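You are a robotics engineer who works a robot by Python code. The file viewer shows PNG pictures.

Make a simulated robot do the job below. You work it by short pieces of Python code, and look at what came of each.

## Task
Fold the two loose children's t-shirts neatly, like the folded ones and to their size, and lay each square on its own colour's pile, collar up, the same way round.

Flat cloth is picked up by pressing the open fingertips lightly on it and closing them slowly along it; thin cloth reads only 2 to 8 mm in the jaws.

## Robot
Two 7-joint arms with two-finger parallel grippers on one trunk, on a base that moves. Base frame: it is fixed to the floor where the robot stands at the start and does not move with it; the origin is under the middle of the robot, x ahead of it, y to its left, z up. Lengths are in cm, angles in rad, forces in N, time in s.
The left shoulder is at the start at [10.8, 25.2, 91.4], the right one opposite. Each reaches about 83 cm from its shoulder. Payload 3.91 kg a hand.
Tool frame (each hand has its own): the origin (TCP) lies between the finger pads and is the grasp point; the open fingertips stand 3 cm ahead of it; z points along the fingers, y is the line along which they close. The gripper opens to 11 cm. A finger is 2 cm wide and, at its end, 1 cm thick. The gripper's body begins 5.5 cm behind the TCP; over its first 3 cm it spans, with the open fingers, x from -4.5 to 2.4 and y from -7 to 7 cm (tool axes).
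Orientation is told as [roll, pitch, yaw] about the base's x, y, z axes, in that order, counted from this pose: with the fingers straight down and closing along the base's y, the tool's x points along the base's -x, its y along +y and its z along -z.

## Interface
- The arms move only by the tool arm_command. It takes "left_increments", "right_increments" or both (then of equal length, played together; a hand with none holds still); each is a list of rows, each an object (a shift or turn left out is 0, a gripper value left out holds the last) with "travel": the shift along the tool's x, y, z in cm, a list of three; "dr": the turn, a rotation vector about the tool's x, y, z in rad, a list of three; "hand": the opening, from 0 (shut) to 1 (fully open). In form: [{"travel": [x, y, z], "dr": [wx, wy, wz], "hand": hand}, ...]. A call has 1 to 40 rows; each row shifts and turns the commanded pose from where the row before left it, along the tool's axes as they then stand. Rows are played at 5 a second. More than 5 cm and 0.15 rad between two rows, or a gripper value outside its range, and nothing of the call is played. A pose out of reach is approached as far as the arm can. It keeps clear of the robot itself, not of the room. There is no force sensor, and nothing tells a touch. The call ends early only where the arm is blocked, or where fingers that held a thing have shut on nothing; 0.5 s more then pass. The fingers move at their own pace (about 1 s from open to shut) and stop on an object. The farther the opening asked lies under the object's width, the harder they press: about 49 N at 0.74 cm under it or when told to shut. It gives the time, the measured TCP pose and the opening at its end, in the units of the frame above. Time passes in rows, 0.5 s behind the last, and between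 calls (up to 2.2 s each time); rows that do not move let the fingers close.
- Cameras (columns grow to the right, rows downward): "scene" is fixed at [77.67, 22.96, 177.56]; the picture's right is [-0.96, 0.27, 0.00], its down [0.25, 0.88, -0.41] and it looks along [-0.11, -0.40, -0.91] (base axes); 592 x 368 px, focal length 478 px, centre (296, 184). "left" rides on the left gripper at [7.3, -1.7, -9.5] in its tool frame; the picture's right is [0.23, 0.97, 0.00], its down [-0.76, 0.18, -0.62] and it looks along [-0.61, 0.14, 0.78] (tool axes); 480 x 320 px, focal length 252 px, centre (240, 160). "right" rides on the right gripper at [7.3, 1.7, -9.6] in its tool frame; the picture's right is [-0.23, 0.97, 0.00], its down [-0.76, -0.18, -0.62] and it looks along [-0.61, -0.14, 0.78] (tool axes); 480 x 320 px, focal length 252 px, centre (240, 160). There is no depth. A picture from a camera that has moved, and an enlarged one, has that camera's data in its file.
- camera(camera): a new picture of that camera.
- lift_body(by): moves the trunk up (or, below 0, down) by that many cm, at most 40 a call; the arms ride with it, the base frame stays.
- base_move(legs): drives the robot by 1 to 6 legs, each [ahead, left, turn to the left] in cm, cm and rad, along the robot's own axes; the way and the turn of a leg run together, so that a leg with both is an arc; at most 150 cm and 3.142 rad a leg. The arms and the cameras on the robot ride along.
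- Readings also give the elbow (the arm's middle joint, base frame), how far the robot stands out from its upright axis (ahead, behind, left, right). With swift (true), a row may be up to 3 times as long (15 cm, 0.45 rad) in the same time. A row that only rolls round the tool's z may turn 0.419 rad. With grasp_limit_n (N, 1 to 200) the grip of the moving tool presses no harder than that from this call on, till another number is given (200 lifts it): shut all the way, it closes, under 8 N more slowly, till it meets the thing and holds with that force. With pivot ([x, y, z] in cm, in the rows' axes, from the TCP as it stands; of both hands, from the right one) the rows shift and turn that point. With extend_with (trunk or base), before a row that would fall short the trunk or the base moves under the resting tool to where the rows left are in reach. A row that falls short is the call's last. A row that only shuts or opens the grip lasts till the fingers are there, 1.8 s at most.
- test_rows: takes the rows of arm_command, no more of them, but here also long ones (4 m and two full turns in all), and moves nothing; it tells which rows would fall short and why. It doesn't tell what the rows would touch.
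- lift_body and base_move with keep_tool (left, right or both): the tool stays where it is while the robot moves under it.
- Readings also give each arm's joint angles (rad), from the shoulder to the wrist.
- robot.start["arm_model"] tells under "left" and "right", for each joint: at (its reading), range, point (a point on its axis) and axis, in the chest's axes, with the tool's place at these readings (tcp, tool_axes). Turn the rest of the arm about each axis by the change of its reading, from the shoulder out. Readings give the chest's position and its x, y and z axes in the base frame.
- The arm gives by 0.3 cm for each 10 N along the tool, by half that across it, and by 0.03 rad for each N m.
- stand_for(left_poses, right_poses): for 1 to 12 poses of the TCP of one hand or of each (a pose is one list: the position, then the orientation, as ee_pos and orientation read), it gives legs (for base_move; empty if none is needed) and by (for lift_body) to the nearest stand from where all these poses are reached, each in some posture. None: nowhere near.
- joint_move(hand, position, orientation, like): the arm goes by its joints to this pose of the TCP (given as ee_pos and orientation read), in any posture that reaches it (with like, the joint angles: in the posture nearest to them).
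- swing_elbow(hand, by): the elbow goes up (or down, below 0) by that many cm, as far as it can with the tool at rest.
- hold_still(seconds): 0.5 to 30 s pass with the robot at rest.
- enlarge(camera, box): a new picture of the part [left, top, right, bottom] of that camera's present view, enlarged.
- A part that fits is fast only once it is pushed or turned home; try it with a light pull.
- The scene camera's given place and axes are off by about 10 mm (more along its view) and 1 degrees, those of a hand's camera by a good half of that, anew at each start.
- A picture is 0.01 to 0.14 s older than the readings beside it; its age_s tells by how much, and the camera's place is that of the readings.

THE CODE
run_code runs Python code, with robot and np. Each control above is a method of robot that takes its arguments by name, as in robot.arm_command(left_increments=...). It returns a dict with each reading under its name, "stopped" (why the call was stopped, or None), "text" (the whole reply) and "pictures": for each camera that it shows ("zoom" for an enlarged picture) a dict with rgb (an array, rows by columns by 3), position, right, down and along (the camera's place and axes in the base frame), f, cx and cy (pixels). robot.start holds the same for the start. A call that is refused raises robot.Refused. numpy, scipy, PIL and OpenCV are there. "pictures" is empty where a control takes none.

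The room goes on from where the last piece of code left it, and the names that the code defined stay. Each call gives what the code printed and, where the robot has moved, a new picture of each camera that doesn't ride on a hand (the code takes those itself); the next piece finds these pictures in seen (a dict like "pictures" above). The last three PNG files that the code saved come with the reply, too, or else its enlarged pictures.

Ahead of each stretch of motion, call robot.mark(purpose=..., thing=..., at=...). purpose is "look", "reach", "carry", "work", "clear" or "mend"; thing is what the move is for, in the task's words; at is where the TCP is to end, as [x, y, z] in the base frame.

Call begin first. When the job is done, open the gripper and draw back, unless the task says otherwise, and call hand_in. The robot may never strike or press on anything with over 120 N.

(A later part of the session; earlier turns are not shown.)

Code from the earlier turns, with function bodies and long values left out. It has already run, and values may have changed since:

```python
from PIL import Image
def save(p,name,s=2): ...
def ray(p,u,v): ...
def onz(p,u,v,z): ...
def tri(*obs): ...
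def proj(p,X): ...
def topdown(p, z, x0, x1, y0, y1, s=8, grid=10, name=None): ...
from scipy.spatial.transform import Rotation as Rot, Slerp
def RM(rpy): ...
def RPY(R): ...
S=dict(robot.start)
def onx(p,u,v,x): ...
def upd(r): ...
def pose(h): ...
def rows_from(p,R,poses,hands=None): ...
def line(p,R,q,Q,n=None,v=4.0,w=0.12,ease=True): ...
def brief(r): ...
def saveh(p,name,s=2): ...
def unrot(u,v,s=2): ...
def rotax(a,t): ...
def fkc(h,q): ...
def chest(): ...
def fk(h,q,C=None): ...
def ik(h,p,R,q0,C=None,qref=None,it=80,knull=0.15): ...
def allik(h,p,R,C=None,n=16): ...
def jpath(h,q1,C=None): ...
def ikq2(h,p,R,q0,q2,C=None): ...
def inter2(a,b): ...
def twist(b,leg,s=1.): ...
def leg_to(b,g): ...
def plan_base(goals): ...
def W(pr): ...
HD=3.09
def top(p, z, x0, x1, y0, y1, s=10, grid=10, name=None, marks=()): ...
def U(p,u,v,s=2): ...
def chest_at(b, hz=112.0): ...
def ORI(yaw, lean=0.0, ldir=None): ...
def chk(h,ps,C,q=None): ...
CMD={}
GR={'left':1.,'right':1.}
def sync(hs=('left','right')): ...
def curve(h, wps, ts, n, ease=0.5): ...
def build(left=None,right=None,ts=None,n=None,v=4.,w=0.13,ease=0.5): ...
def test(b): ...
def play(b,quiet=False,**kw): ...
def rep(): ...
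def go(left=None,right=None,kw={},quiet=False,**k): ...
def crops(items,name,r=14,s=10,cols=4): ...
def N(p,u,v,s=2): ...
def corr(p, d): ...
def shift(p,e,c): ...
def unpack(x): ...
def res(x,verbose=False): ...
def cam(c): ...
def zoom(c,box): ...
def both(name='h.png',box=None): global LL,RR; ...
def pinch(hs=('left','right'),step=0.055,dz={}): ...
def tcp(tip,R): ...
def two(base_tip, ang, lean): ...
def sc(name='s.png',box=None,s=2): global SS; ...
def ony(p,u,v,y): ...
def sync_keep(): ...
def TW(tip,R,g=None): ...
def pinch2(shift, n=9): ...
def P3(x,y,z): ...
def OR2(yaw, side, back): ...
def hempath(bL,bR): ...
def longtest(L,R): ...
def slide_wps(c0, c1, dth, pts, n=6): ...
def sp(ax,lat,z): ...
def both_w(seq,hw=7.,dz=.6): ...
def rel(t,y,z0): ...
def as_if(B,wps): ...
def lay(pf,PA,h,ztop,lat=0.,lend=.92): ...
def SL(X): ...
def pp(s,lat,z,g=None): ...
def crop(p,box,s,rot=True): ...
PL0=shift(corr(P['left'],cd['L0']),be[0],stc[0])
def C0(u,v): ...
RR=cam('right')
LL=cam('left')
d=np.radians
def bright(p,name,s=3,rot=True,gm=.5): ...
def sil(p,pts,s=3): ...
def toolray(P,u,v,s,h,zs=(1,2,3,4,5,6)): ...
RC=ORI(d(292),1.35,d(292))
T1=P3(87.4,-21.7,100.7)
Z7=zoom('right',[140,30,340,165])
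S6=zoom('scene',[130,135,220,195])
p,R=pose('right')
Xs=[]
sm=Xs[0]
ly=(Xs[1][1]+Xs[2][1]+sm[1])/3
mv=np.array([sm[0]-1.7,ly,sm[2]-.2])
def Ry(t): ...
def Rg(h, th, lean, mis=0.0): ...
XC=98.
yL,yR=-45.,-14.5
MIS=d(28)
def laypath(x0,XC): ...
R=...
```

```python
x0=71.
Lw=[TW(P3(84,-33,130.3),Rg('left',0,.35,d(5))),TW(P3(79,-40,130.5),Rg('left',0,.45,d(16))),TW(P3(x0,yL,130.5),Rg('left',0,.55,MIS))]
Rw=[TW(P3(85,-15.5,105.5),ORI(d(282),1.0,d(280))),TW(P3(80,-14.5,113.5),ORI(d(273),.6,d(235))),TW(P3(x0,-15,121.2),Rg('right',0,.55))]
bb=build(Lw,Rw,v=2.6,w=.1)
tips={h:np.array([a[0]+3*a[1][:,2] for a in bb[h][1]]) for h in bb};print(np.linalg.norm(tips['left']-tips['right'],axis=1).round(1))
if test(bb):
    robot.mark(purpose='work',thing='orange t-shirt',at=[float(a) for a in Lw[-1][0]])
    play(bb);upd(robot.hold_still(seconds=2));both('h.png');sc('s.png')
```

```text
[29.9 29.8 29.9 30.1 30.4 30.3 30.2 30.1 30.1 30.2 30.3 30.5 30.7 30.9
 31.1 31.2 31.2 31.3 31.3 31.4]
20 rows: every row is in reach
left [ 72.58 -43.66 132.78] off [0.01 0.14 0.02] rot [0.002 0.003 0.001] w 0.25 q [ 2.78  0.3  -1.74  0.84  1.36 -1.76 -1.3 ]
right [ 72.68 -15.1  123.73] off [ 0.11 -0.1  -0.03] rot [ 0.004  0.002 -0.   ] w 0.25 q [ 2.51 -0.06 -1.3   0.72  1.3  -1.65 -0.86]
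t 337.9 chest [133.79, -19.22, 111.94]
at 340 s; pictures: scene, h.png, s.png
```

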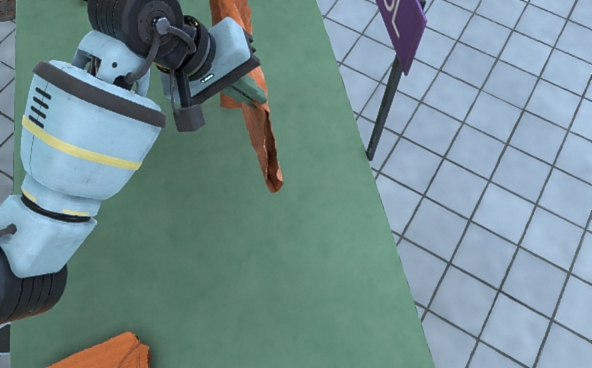

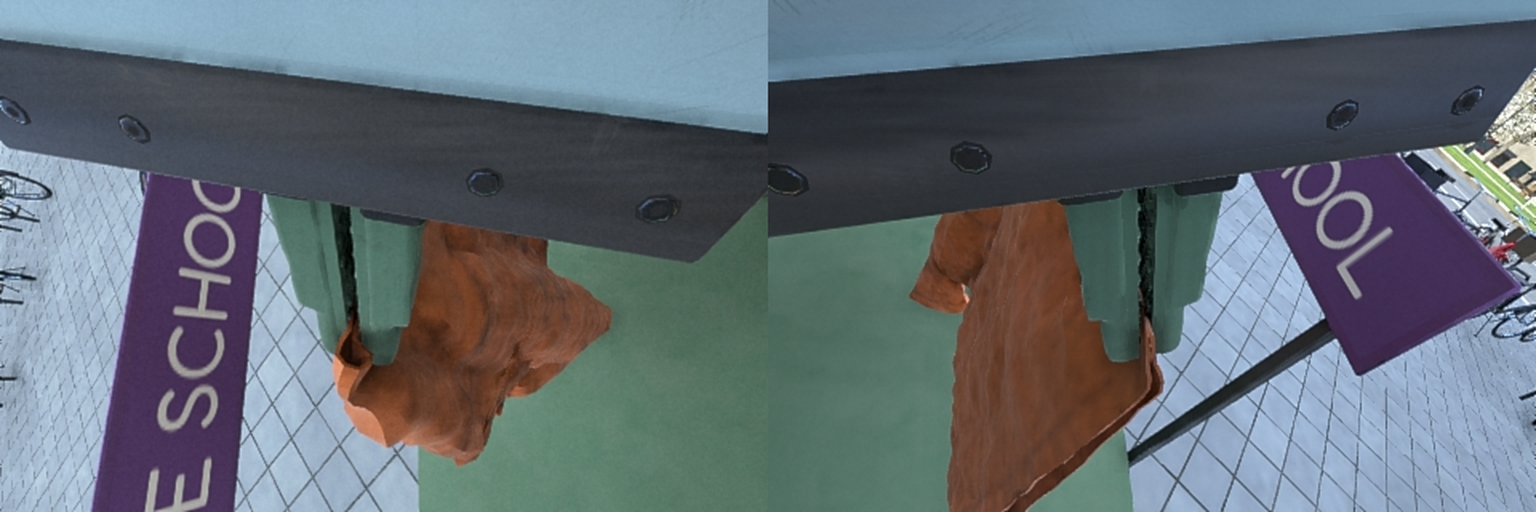

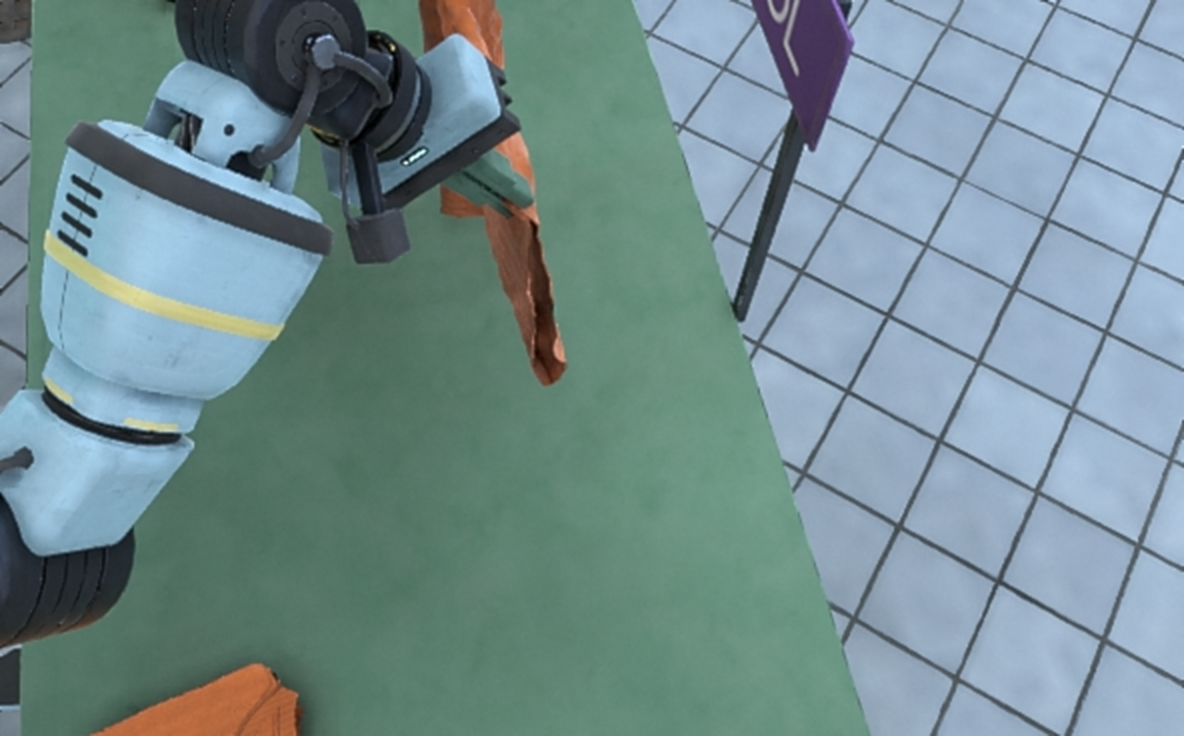

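```python
Z1=zoom('right',[250,60,430,190]);bright(Z1,'z1.png',3,True,.75)
Z2=zoom('left',[80,20,290,190]);bright(Z2,'z2.png',3,True,.75)
S1=zoom('scene',[180,0,330,130]);bright(S1,'s1.png',2,False,.75)
```

```text
at 340 s; pictures: z1.png, z2.png, s1.png
```

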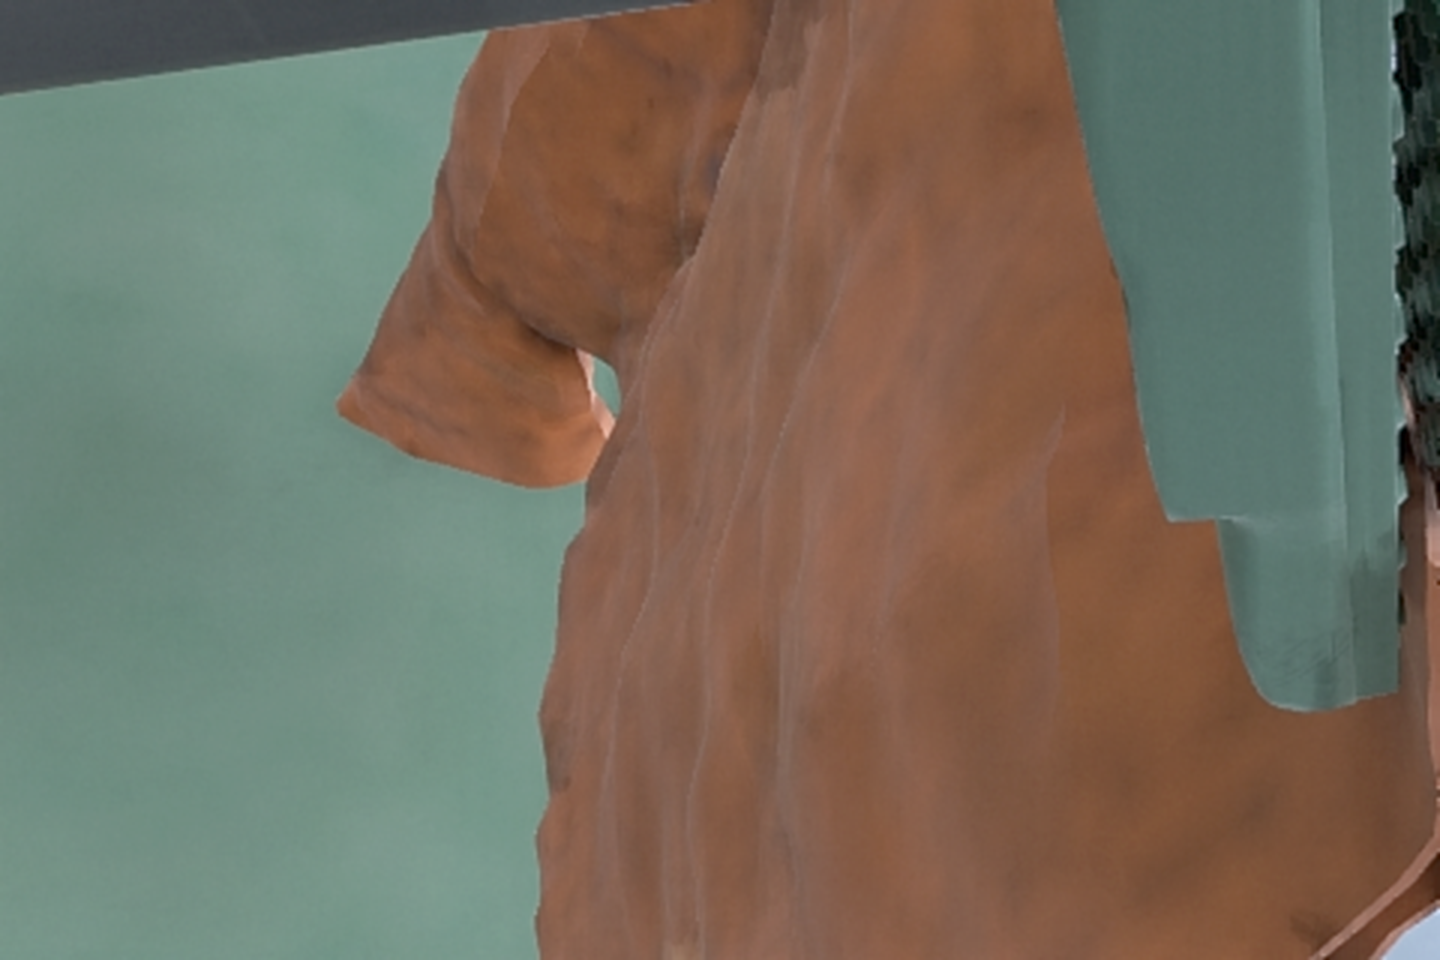

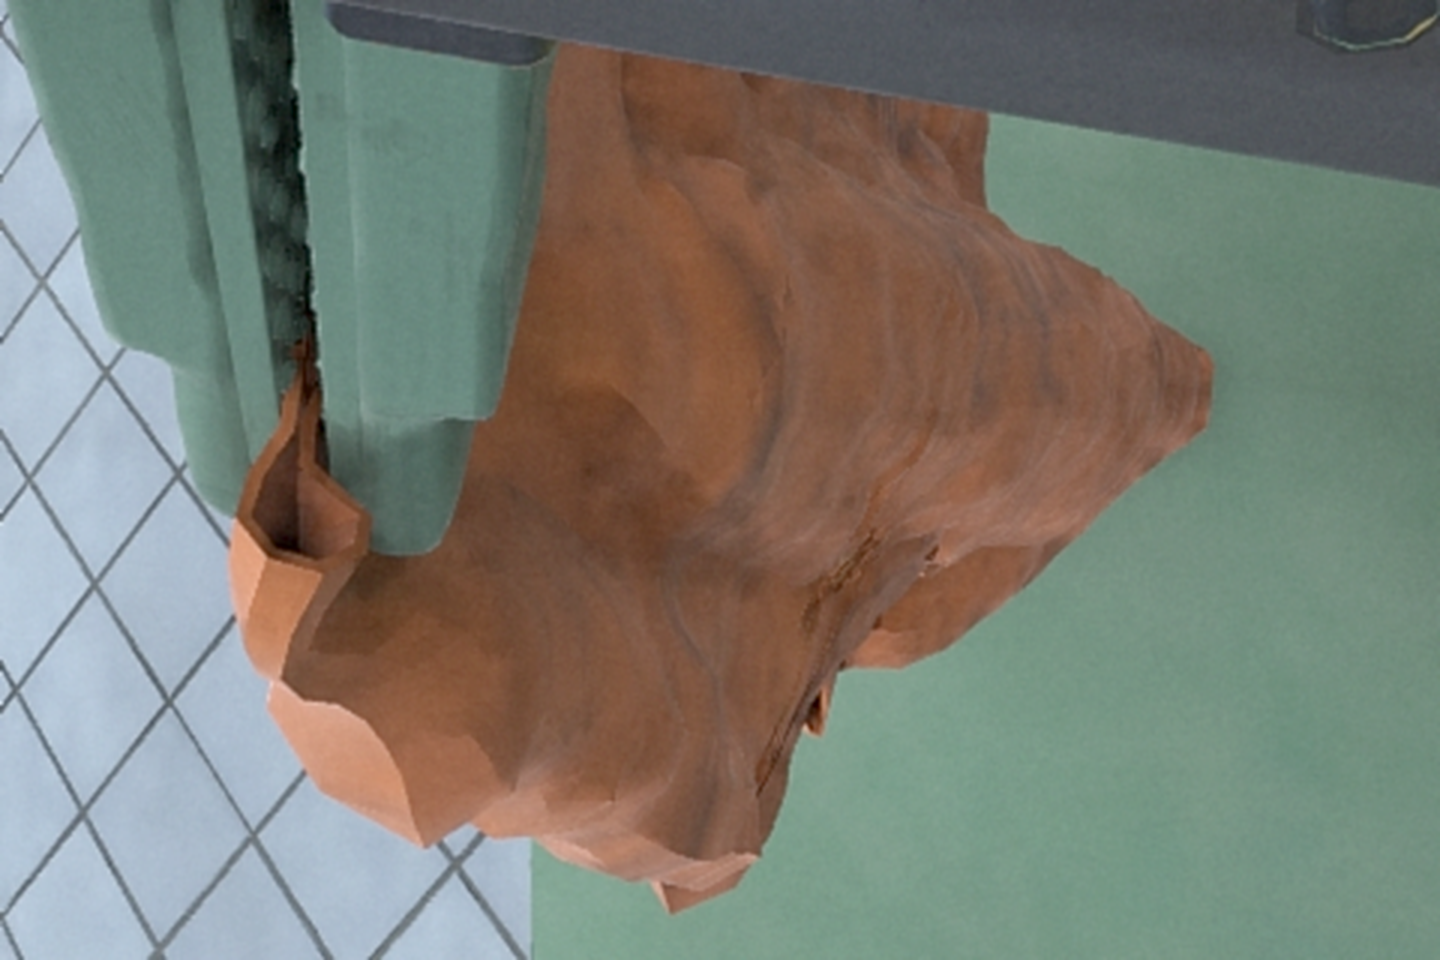

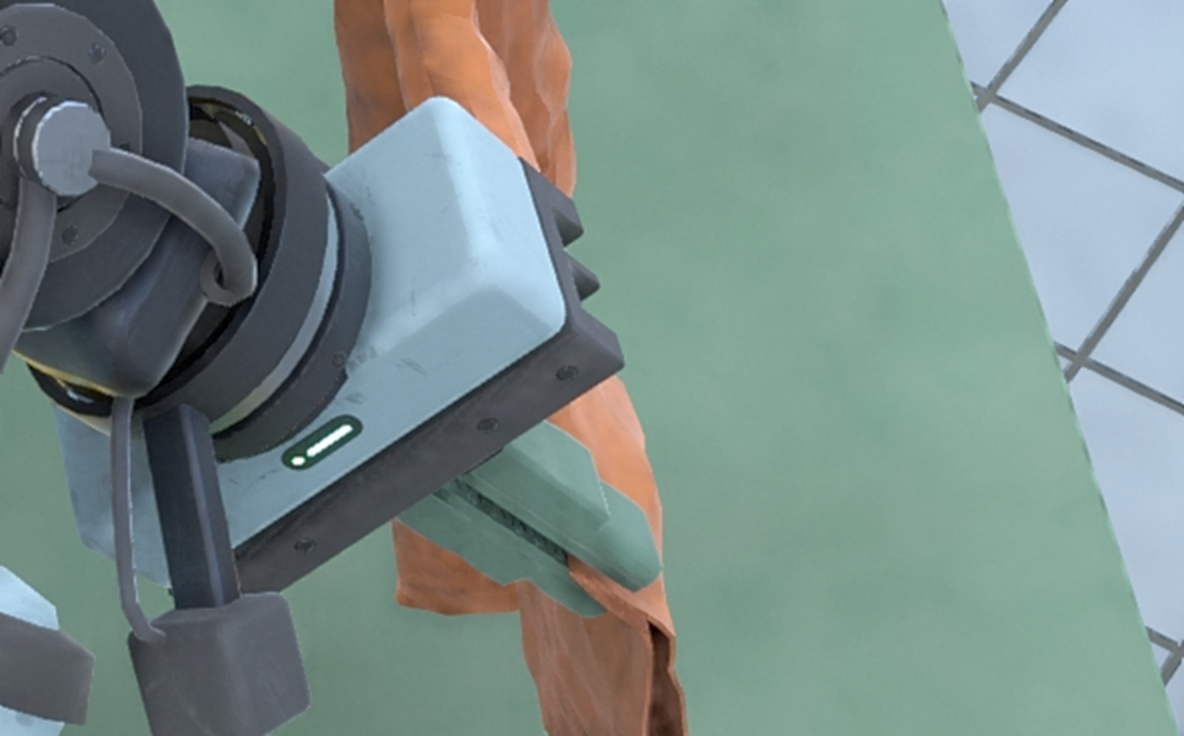

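```python
print('tip',tri(U(Z1,338,405,3),N(S1,398,603,2)),tri(U(Z1,338,405,3),U(Z2,1212,400,3)))
print('cuff',tri(U(Z1,540,487,3),N(S1,500,612,2)))
print('hemA',tri((RR,480-(950-768)/1.6,320-505/1.6),N(SS,548,385,2)))
for z in(80,83,86,90): print(z,onz(*N(SS,548,385,2),z),onz(*N(S1,398,603,2),z))
```

```text
tip (array([ 75.37, -43.03,  80.37]), [0.35, 0.35]) (array([ 75.26, -41.72,  82.88]), [0.38, 0.38])
cuff (array([ 72.03, -33.82,  91.73]), [0.21, 0.21])
hemA (array([ 68.55, -18.86,  78.54]), [0.39, 0.39])
80 [ 69.03245204 -18.03921967  80.        ] [ 75.2441711  -42.88405453  80.        ]
83 [ 69.30596449 -16.79101348  83.        ] [ 75.32435055 -40.86257987  83.        ]
86 [ 69.57947694 -15.54280729  86.        ] [ 75.40453    -38.84110521  86.        ]
90 [ 69.94416021 -13.87853238  90.        ] [ 75.51143593 -36.14580566  90.        ]
at 340 s; pictures: none, as the robot has not moved
```

```python
def pair(xl,zl,th,ln,yL=-45.,yR=-14.,zmin=81.6):
    return TW(P3(xl,yL,zl),Rg('left',th,ln,MIS)),TW(P3(xl-9.3*np.sin(th),yR,max(zl-9.3*np.cos(th),zmin)),Rg('right',th,ln))
P=[pair(78,128.6,.05,.52,yR=-14.5),pair(86,124,.12,.48),pair(95,115.5,.2,.4),pair(104,106,.27,.3)]
robot.mark(purpose='work',thing='orange t-shirt',at=[float(a) for a in P[-1][0][0]])
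go([a[0] for a in P],[a[1] for a in P],v=4.4,ease=.3)
both('h.png');sc('s.png')
```

```text
11 rows: every row is in reach
left [104.82 -43.47 108.53] off [0.03 0.12 0.  ] rot [ 0.001  0.001 -0.003] w 0.25 q [ 2.84  0.8  -1.77  2.47  1.92 -1.91  0.08]
right [102.48 -13.99  99.87] off [ 0.07  0.01 -0.03] rot [-0.001  0.004  0.004] w 0.25 q [ 2.26  0.36 -1.48  2.26  1.51 -1.66  0.28]
t 342.9 chest [133.78, -19.23, 111.9]
at 345 s; pictures: scene, h.png, s.png
```

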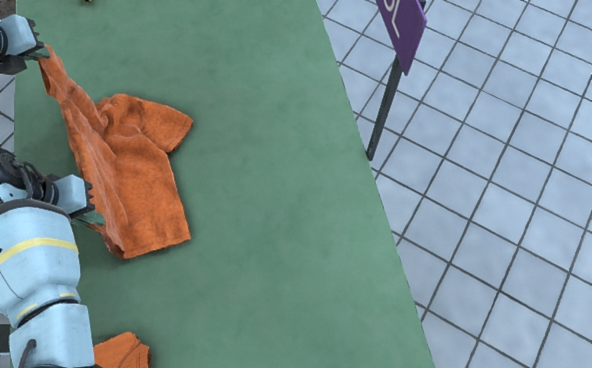

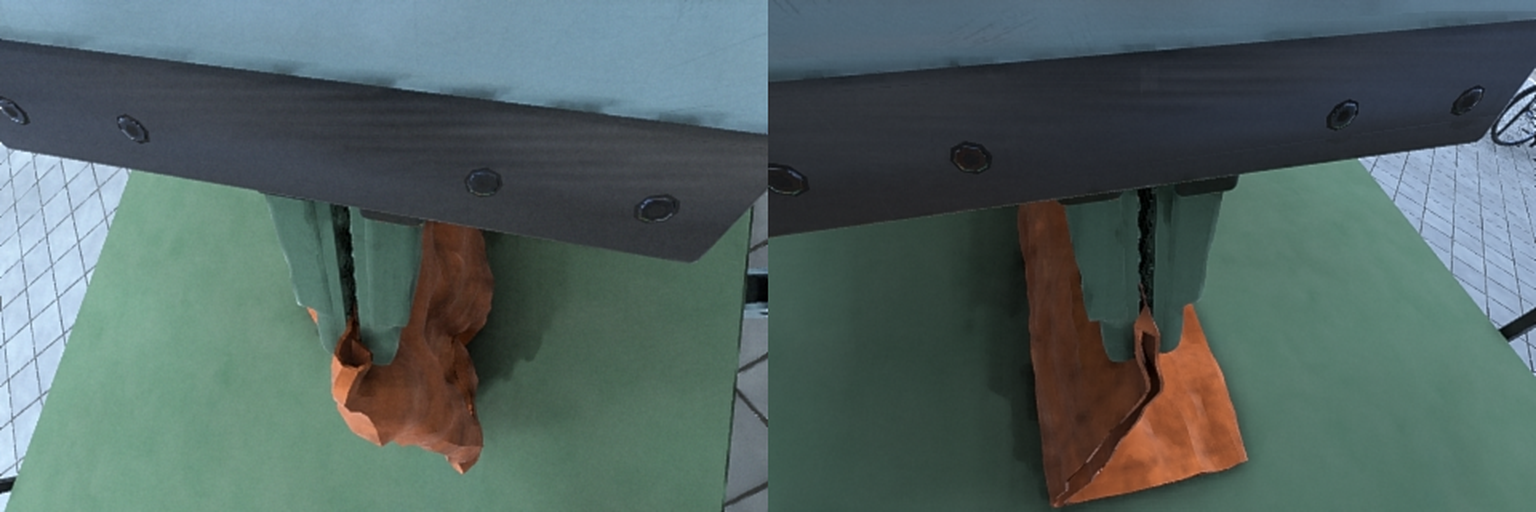

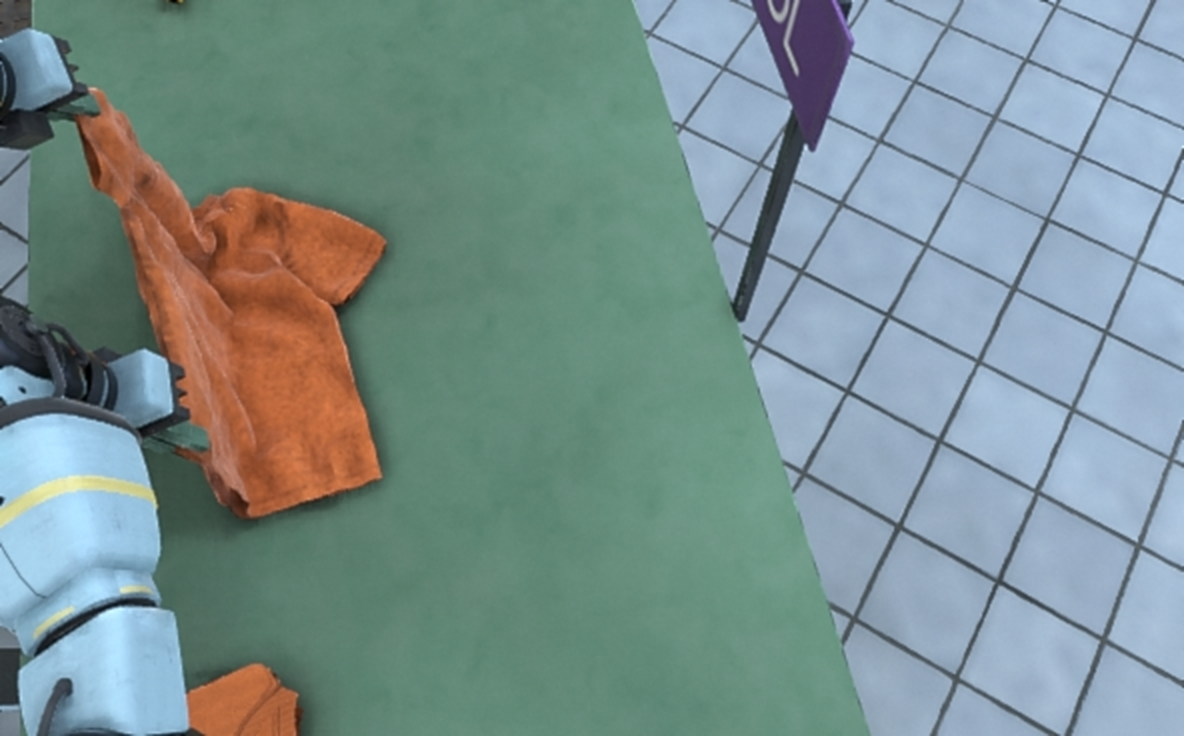

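```python
S1=zoom('scene',[20,60,240,280]);top(S1,80.4,65,125,-65,-5,16,5,'t.png')
S2=zoom('scene',[60,80,200,170]);save(S2,'s2.png',2)
```

```text
at 345 s; pictures: t.png, s2.png
```

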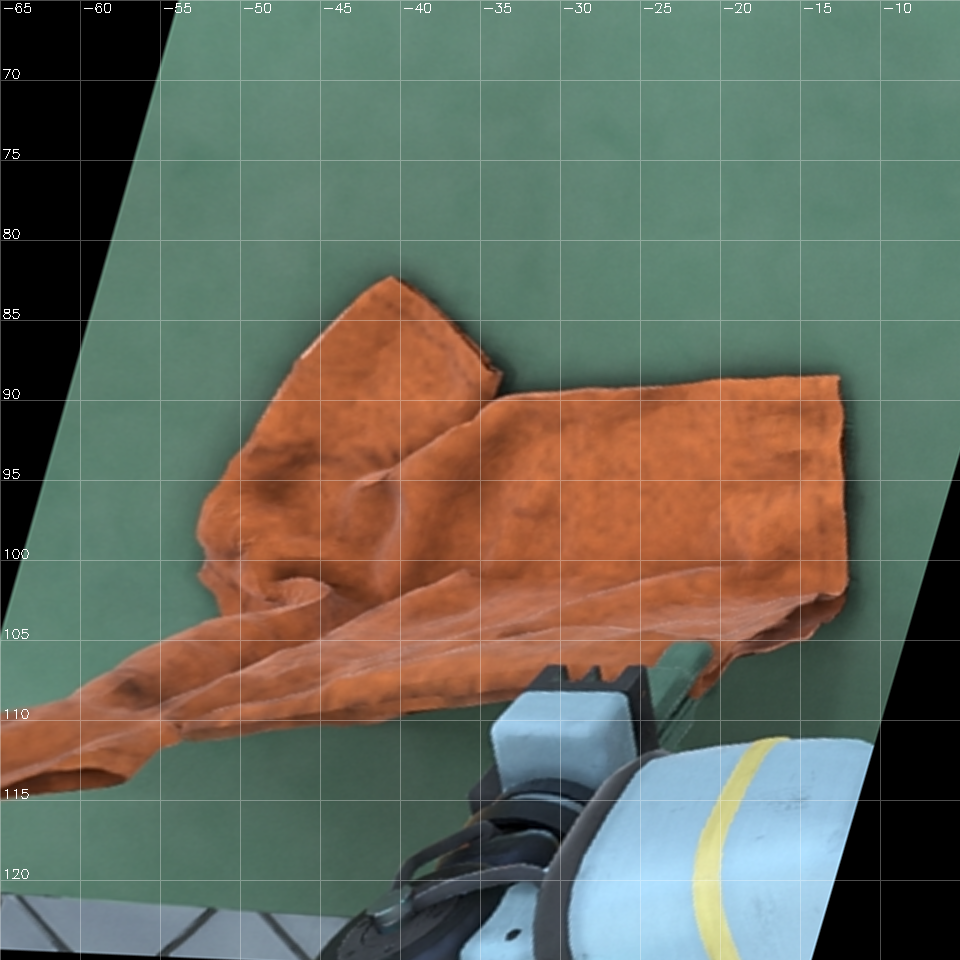

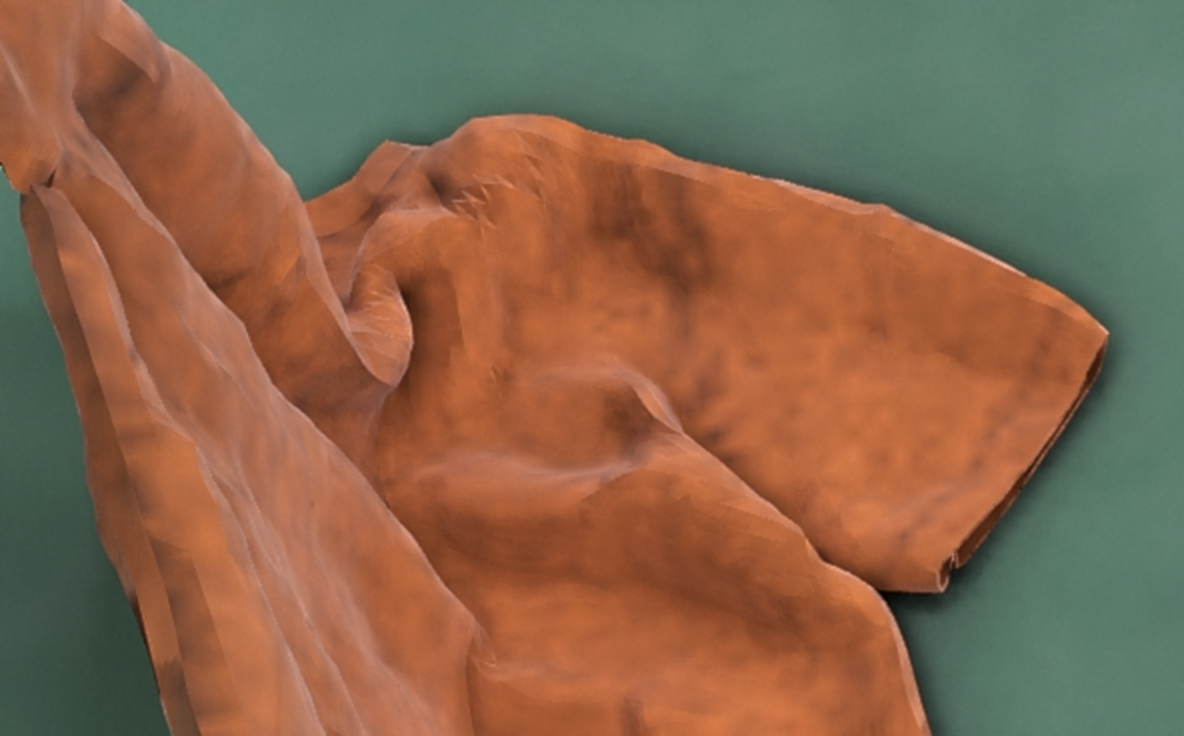

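```python
b=np.array(S['robot x, y, heading'])
robot.mark(purpose='work',thing='orange t-shirt',at=[130,-44,85])
r=upd(robot.base_move(legs=[leg_to(b,[159,-27,HD])],keep_tool='both'));print(r['stopped']);sync();rep();print(S['robot x, y, heading'])
P=[pair(112.5,98,.42,.25,-45,-13.8),pair(121,89.5,.8,.12,-44.8,-13.4),pair(129.5,82.5,1.45,0,-44.5,-13)]
go([a[0] for a in P],[a[1] for a in P],v=3.5,ease=.4)
both('h.png')
S1=zoom('scene',[0,60,240,280]);top(S1,80.4,75,135,-65,-5,16,5,'t.png')
```

```text
None
left [104.67 -43.37 108.51] off [0. 0. 0.] rot [0. 0. 0.] w 0.25 q [ 2.61  0.46 -1.86  1.72  1.59 -1.84 -0.33]
right [102.24 -14.    99.84] off [0. 0. 0.] rot [0. 0. 0.] w 0.25 q [ 2.2   0.47 -1.53  1.66  1.41 -1.53 -0.44]
t 349.4 chest [153.81, -26.51, 112.04]
[159.05, -27.1, 3.087]
12 rows: left hand would fall short: row 12 (row 12: joint 4 at its end (1 is at the shoulder); short by 2.1 cm and 0.07 rad; the last pose is in reach with the trunk moved by 5.0 cm; with extend_with the robot looks for a place from which the rows are in reach)
at 350 s; pictures: scene, h.png, t.png
```

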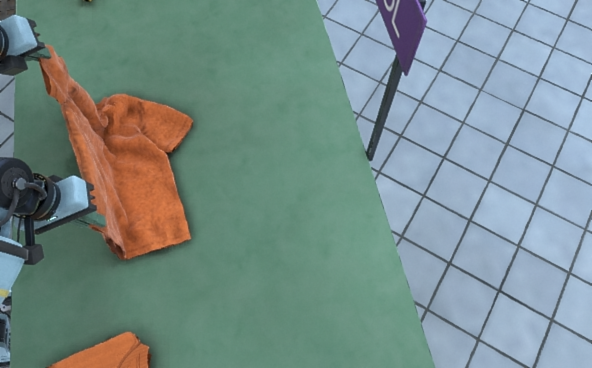

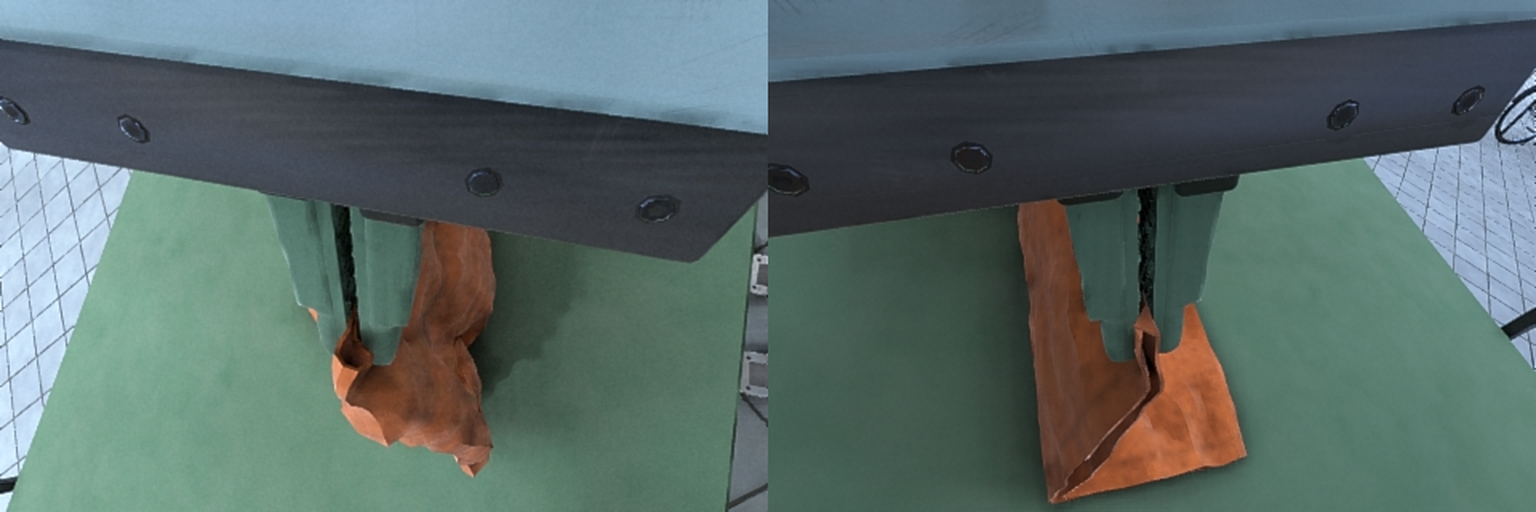

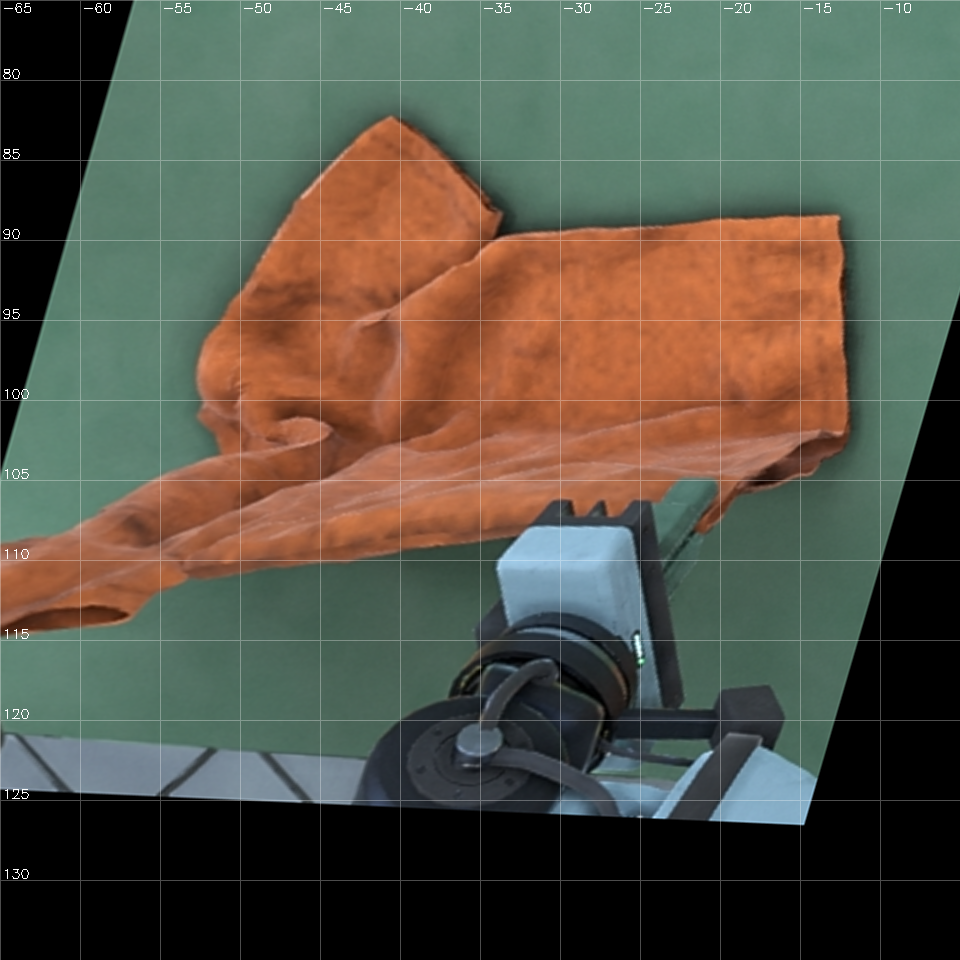

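```python
P=[pair(112.5,98,.42,.18,-45,-13.8),pair(121,89.5,.8,0,-44.8,-13.4),pair(129.5,82.8,1.45,-.2,-44.5,-13)]
P[-1]=(P[-1][0],pair(129.5,82.8,1.45,0,-44.5,-13)[1])
go([a[0] for a in P],[a[1] for a in P],v=3.5,ease=.4)
both('h.png')
S1=zoom('scene',[0,60,240,280]);top(S1,80.4,75,135,-65,-5,16,5,'t.png')
S2=zoom('scene',[0,70,180,190]);save(S2,'s2.png',2)
```

```text
12 rows: every row is in reach
left [128.97 -44.56  85.81] off [0.04 0.05 0.07] rot [ 0.002 -0.003  0.004] w 0.25 q [ 2.18  0.92 -1.96  2.46  1.57 -1.29  0.48]
right [120.36 -12.94  84.76] off [0.09 0.06 0.08] rot [-0.002  0.002 -0.001] w 0.25 q [ 1.93  0.63 -1.66  2.15  1.38 -1.49 -0.09]
t 352.8 chest [153.86, -26.51, 112.08]
at 353 s; pictures: scene, h.png, t.png, s2.png
```

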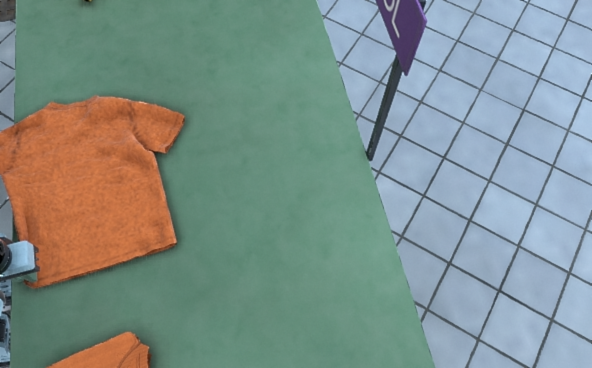

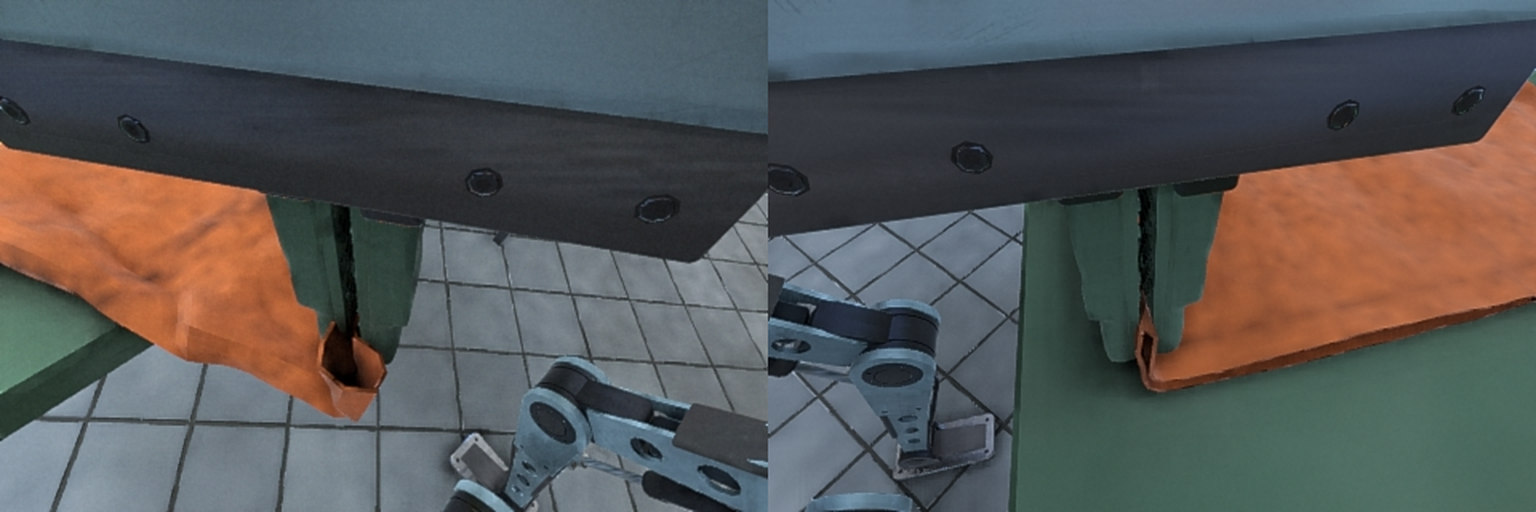

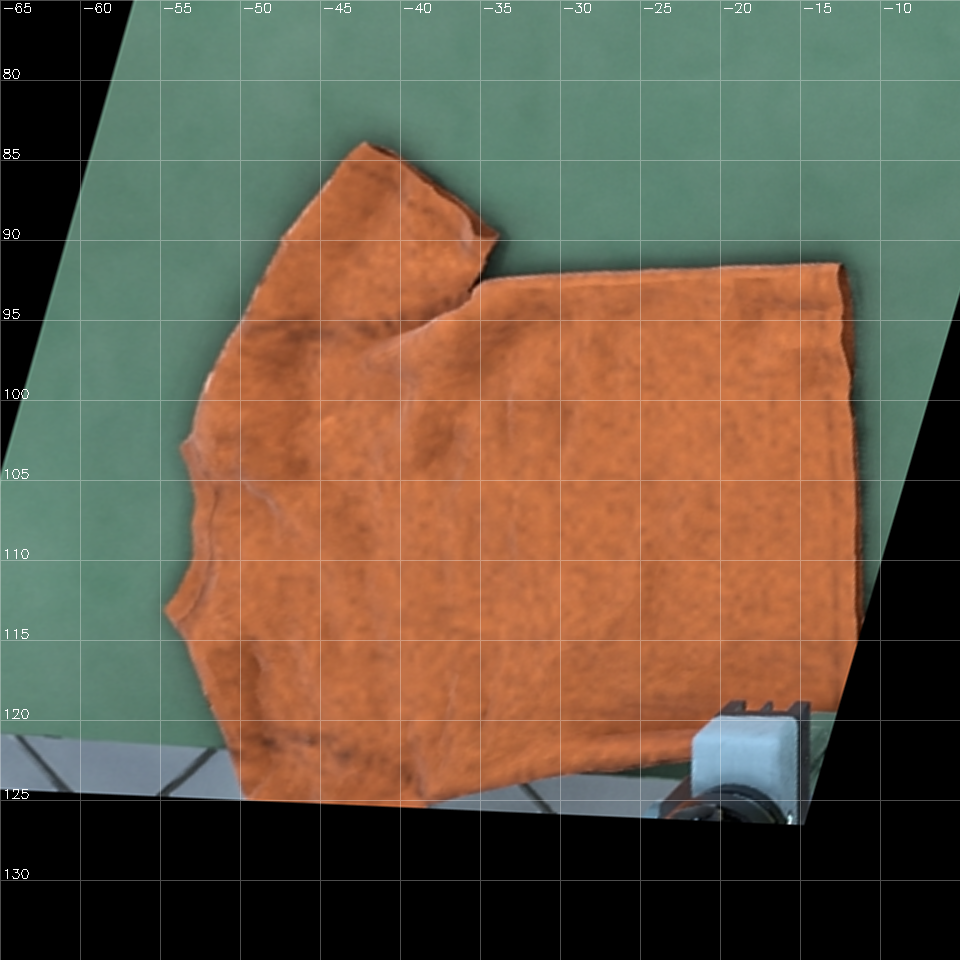

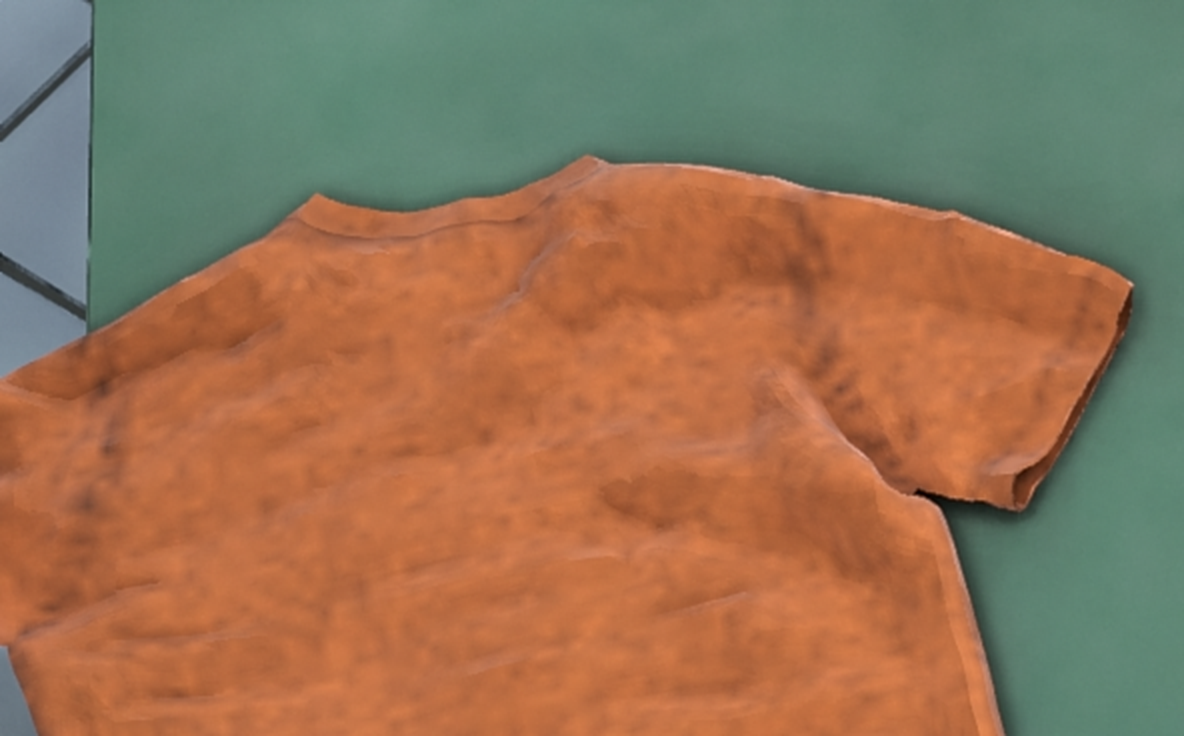

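```python
c=[]
def scan(nm,o,dep=0):
    if isinstance(o,dict):
        if 'rgb' in o and 'along' in o:
            h,w=o['rgb'].shape[:2];ok=0
            for X in([102,5,84],[102,21,84],[121,5,84],[121,21,84]):
                if (np.array(X)-o['position'])@o['along']>0:
                    u,v=proj(o,X);ok+=(0<u<w and 0<v<h)
            if ok>=2: c.append((nm,ok,round(o['f']/np.linalg.norm(o['position']-np.array([111,13,84])),1),np.round(o['position'])))
        elif dep<2:
            for k,v in o.items(): scan(nm+'/'+str(k),v,dep+1)
for k,v in list(globals().items()):
    if k!='c': scan(k,v)
scan('start',robot.start)
for a in c: print(a)
S3=zoom('scene',[20,300,180,368]);save(S3,'s3.png',2)
```

```text
('seen/scene', np.int64(2), np.float64(4.8), array([ 78.,  23., 178.]))
('S/pictures/scene', np.int64(2), np.float64(4.8), array([ 78.,  23., 178.]))
('S/pictures/right', np.int64(4), np.float64(2.5), array([ 27., -24., 121.]))
('S/pictures/left', np.int64(4), np.float64(3.0), array([ 36.,  -1., 117.]))
('R1', np.int64(4), np.float64(2.3), array([ 27., -24., 141.]))
('SC0', np.int64(2), np.float64(4.8), array([ 78.,  23., 178.]))
('PL0', np.int64(4), np.float64(3.0), array([ 37.,  -2., 117.]))
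('start/pictures/scene', np.int64(2), np.float64(4.8), array([ 78.,  23., 178.]))
('start/pictures/right', np.int64(4), np.float64(2.5), array([ 27., -24., 121.]))
('start/pictures/left', np.int64(4), np.float64(3.0), array([ 36.,  -1., 117.]))
at 353 s; pictures: s3.png
```

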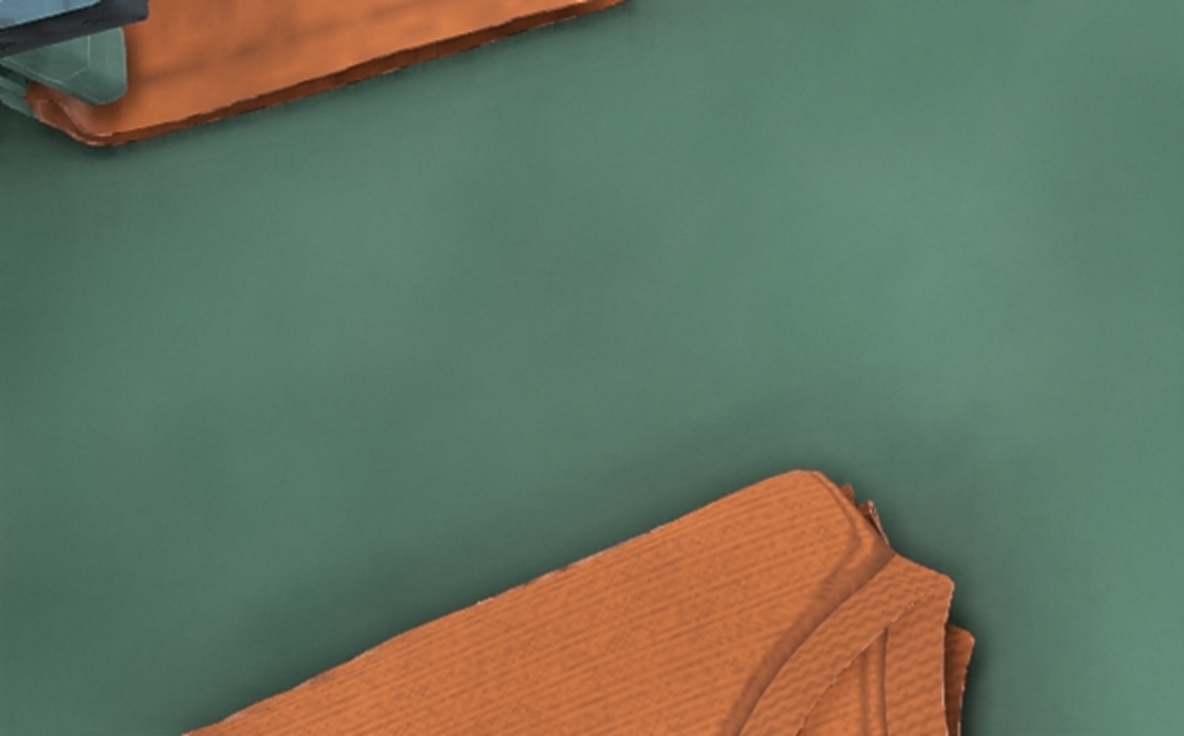

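```python
for z in(83,84):
    a,b_,t=[onz(*N(S3,u,v,2),z) for u,v in[(185,734),(790,471),(953,580)]]
    e=(b_-a)/np.linalg.norm(b_-a);n=np.array([e[1],-e[0],0]);print(z,a.round(1),b_.round(1),t.round(1),'az',np.degrees(np.arctan2(e[1],e[0]))%360,'tip to side',(t-a)@n)
top(PL0,83.5,90,135,-10,35,20,5,'t.png')
u,v=proj(PL0,[111,13,83]);print(u,v)
im=Image.fromarray(PL0['rgb'].astype(np.uint8)).crop((int(u)-60,int(v)-40,int(u)+60,int(v)+40)).rotate(180).resize((1200,800),Image.LANCZOS);im.save('c.png')
```

```text
83 [118.3   4.9  83. ] [103.3   2.9  83. ] [99.8  6.6 83. ] az 187.6748184834258 tip to side 4.1884779545773725
84 [117.8   5.1  84. ] [103.    3.1  84. ] [99.5  6.8 84. ] az 187.67481848342584 tip to side 4.143628111027634
232.35203998280517 288.58480081680307
at 353 s; pictures: t.png, c.png
```

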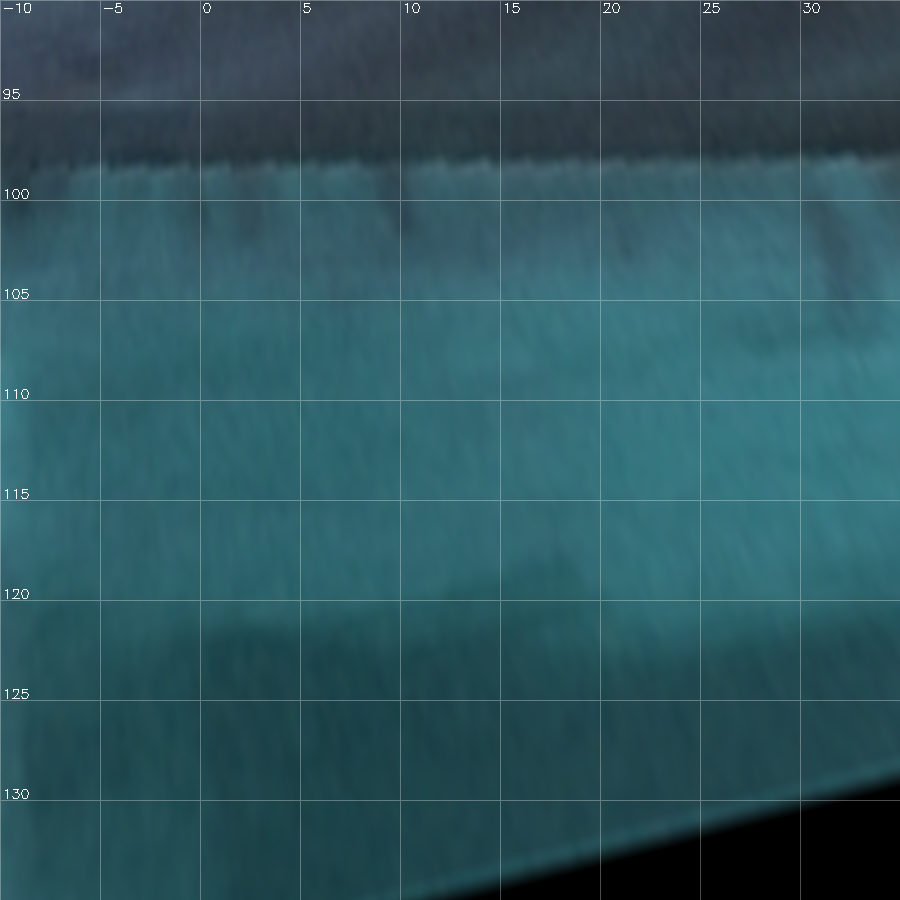

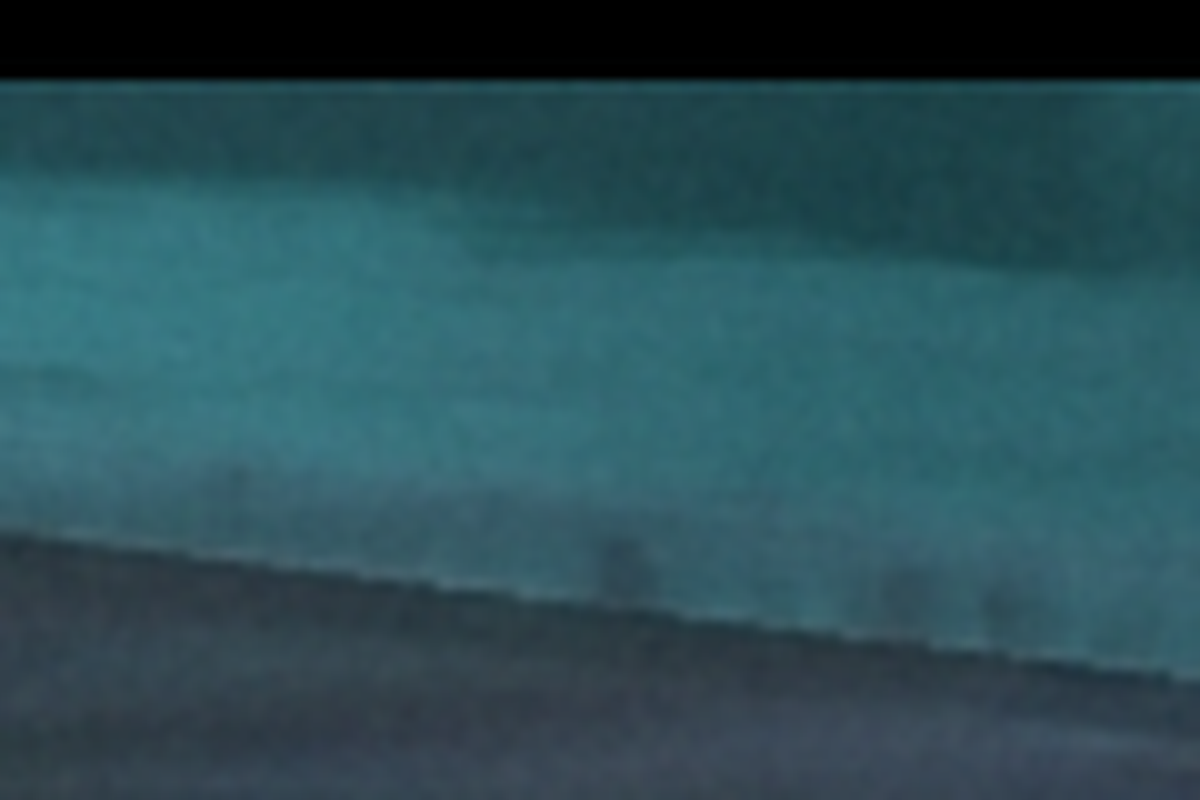

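```python
pn,Rn=pose('left');po,Ro=np.array([85.89,-28.01,132.87]),ORI(d(90),.3,3.094)
T=Ro@Rn.T;O=dict(LL);O['position']=po+T@(LL['position']-pn)
for k in('right','down','along'): O[k]=T@LL[k]
for z in(83,84):
    q={nm:onz(*U(O,u,v,1.6),z) for nm,(u,v) in dict(nearC=(613,318),nearE=(767,316),tipN=(597,307),tipF=(587,262),farFold=(730,232),foldMid=(767,277)).items()}
    print(z,{k:v[:2].round(1).tolist() for k,v in q.items()})
    e=np.array([np.cos(d(187.5)),np.sin(d(187.5)),0]);n=np.array([e[1],-e[0],0])
    print({k:(round((v-q['tipN'])@e,1),round((v-q['nearC'])@n,1)) for k,v in q.items()})
```

```text
83 {'nearC': [100.8, 4.0], 'nearE': [119.3, 5.2], 'tipN': [98.8, 6.0], 'tipF': [98.1, 15.2], 'farFold': [119.2, 21.2], 'foldMid': [121.2, 12.0]}
{'nearC': (np.float64(-1.7), np.float64(0.0)), 'nearE': (np.float64(-20.3), np.float64(-1.2)), 'tipN': (np.float64(0.0), np.float64(2.2)), 'tipF': (np.float64(-0.5), np.float64(11.4)), 'farFold': (np.float64(-22.2), np.float64(14.6)), 'foldMid': (np.float64(-23.0), np.float64(5.2))}
84 {'nearC': [100.6, 3.4], 'nearE': [118.8, 4.6], 'tipN': [98.6, 5.3], 'tipF': [98.0, 14.3], 'farFold': [118.7, 20.3], 'foldMid': [120.7, 11.2]}
{'nearC': (np.float64(-1.7), np.float64(0.0)), 'nearE': (np.float64(-19.9), np.float64(-1.2)), 'tipN': (np.float64(0.0), np.float64(2.1)), 'tipF': (np.float64(-0.5), np.float64(11.2)), 'farFold': (np.float64(-21.8), np.float64(14.4)), 'foldMid': (np.float64(-22.6), np.float64(5.1))}
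at 353 s; pictures: none, as the robot has not moved
```

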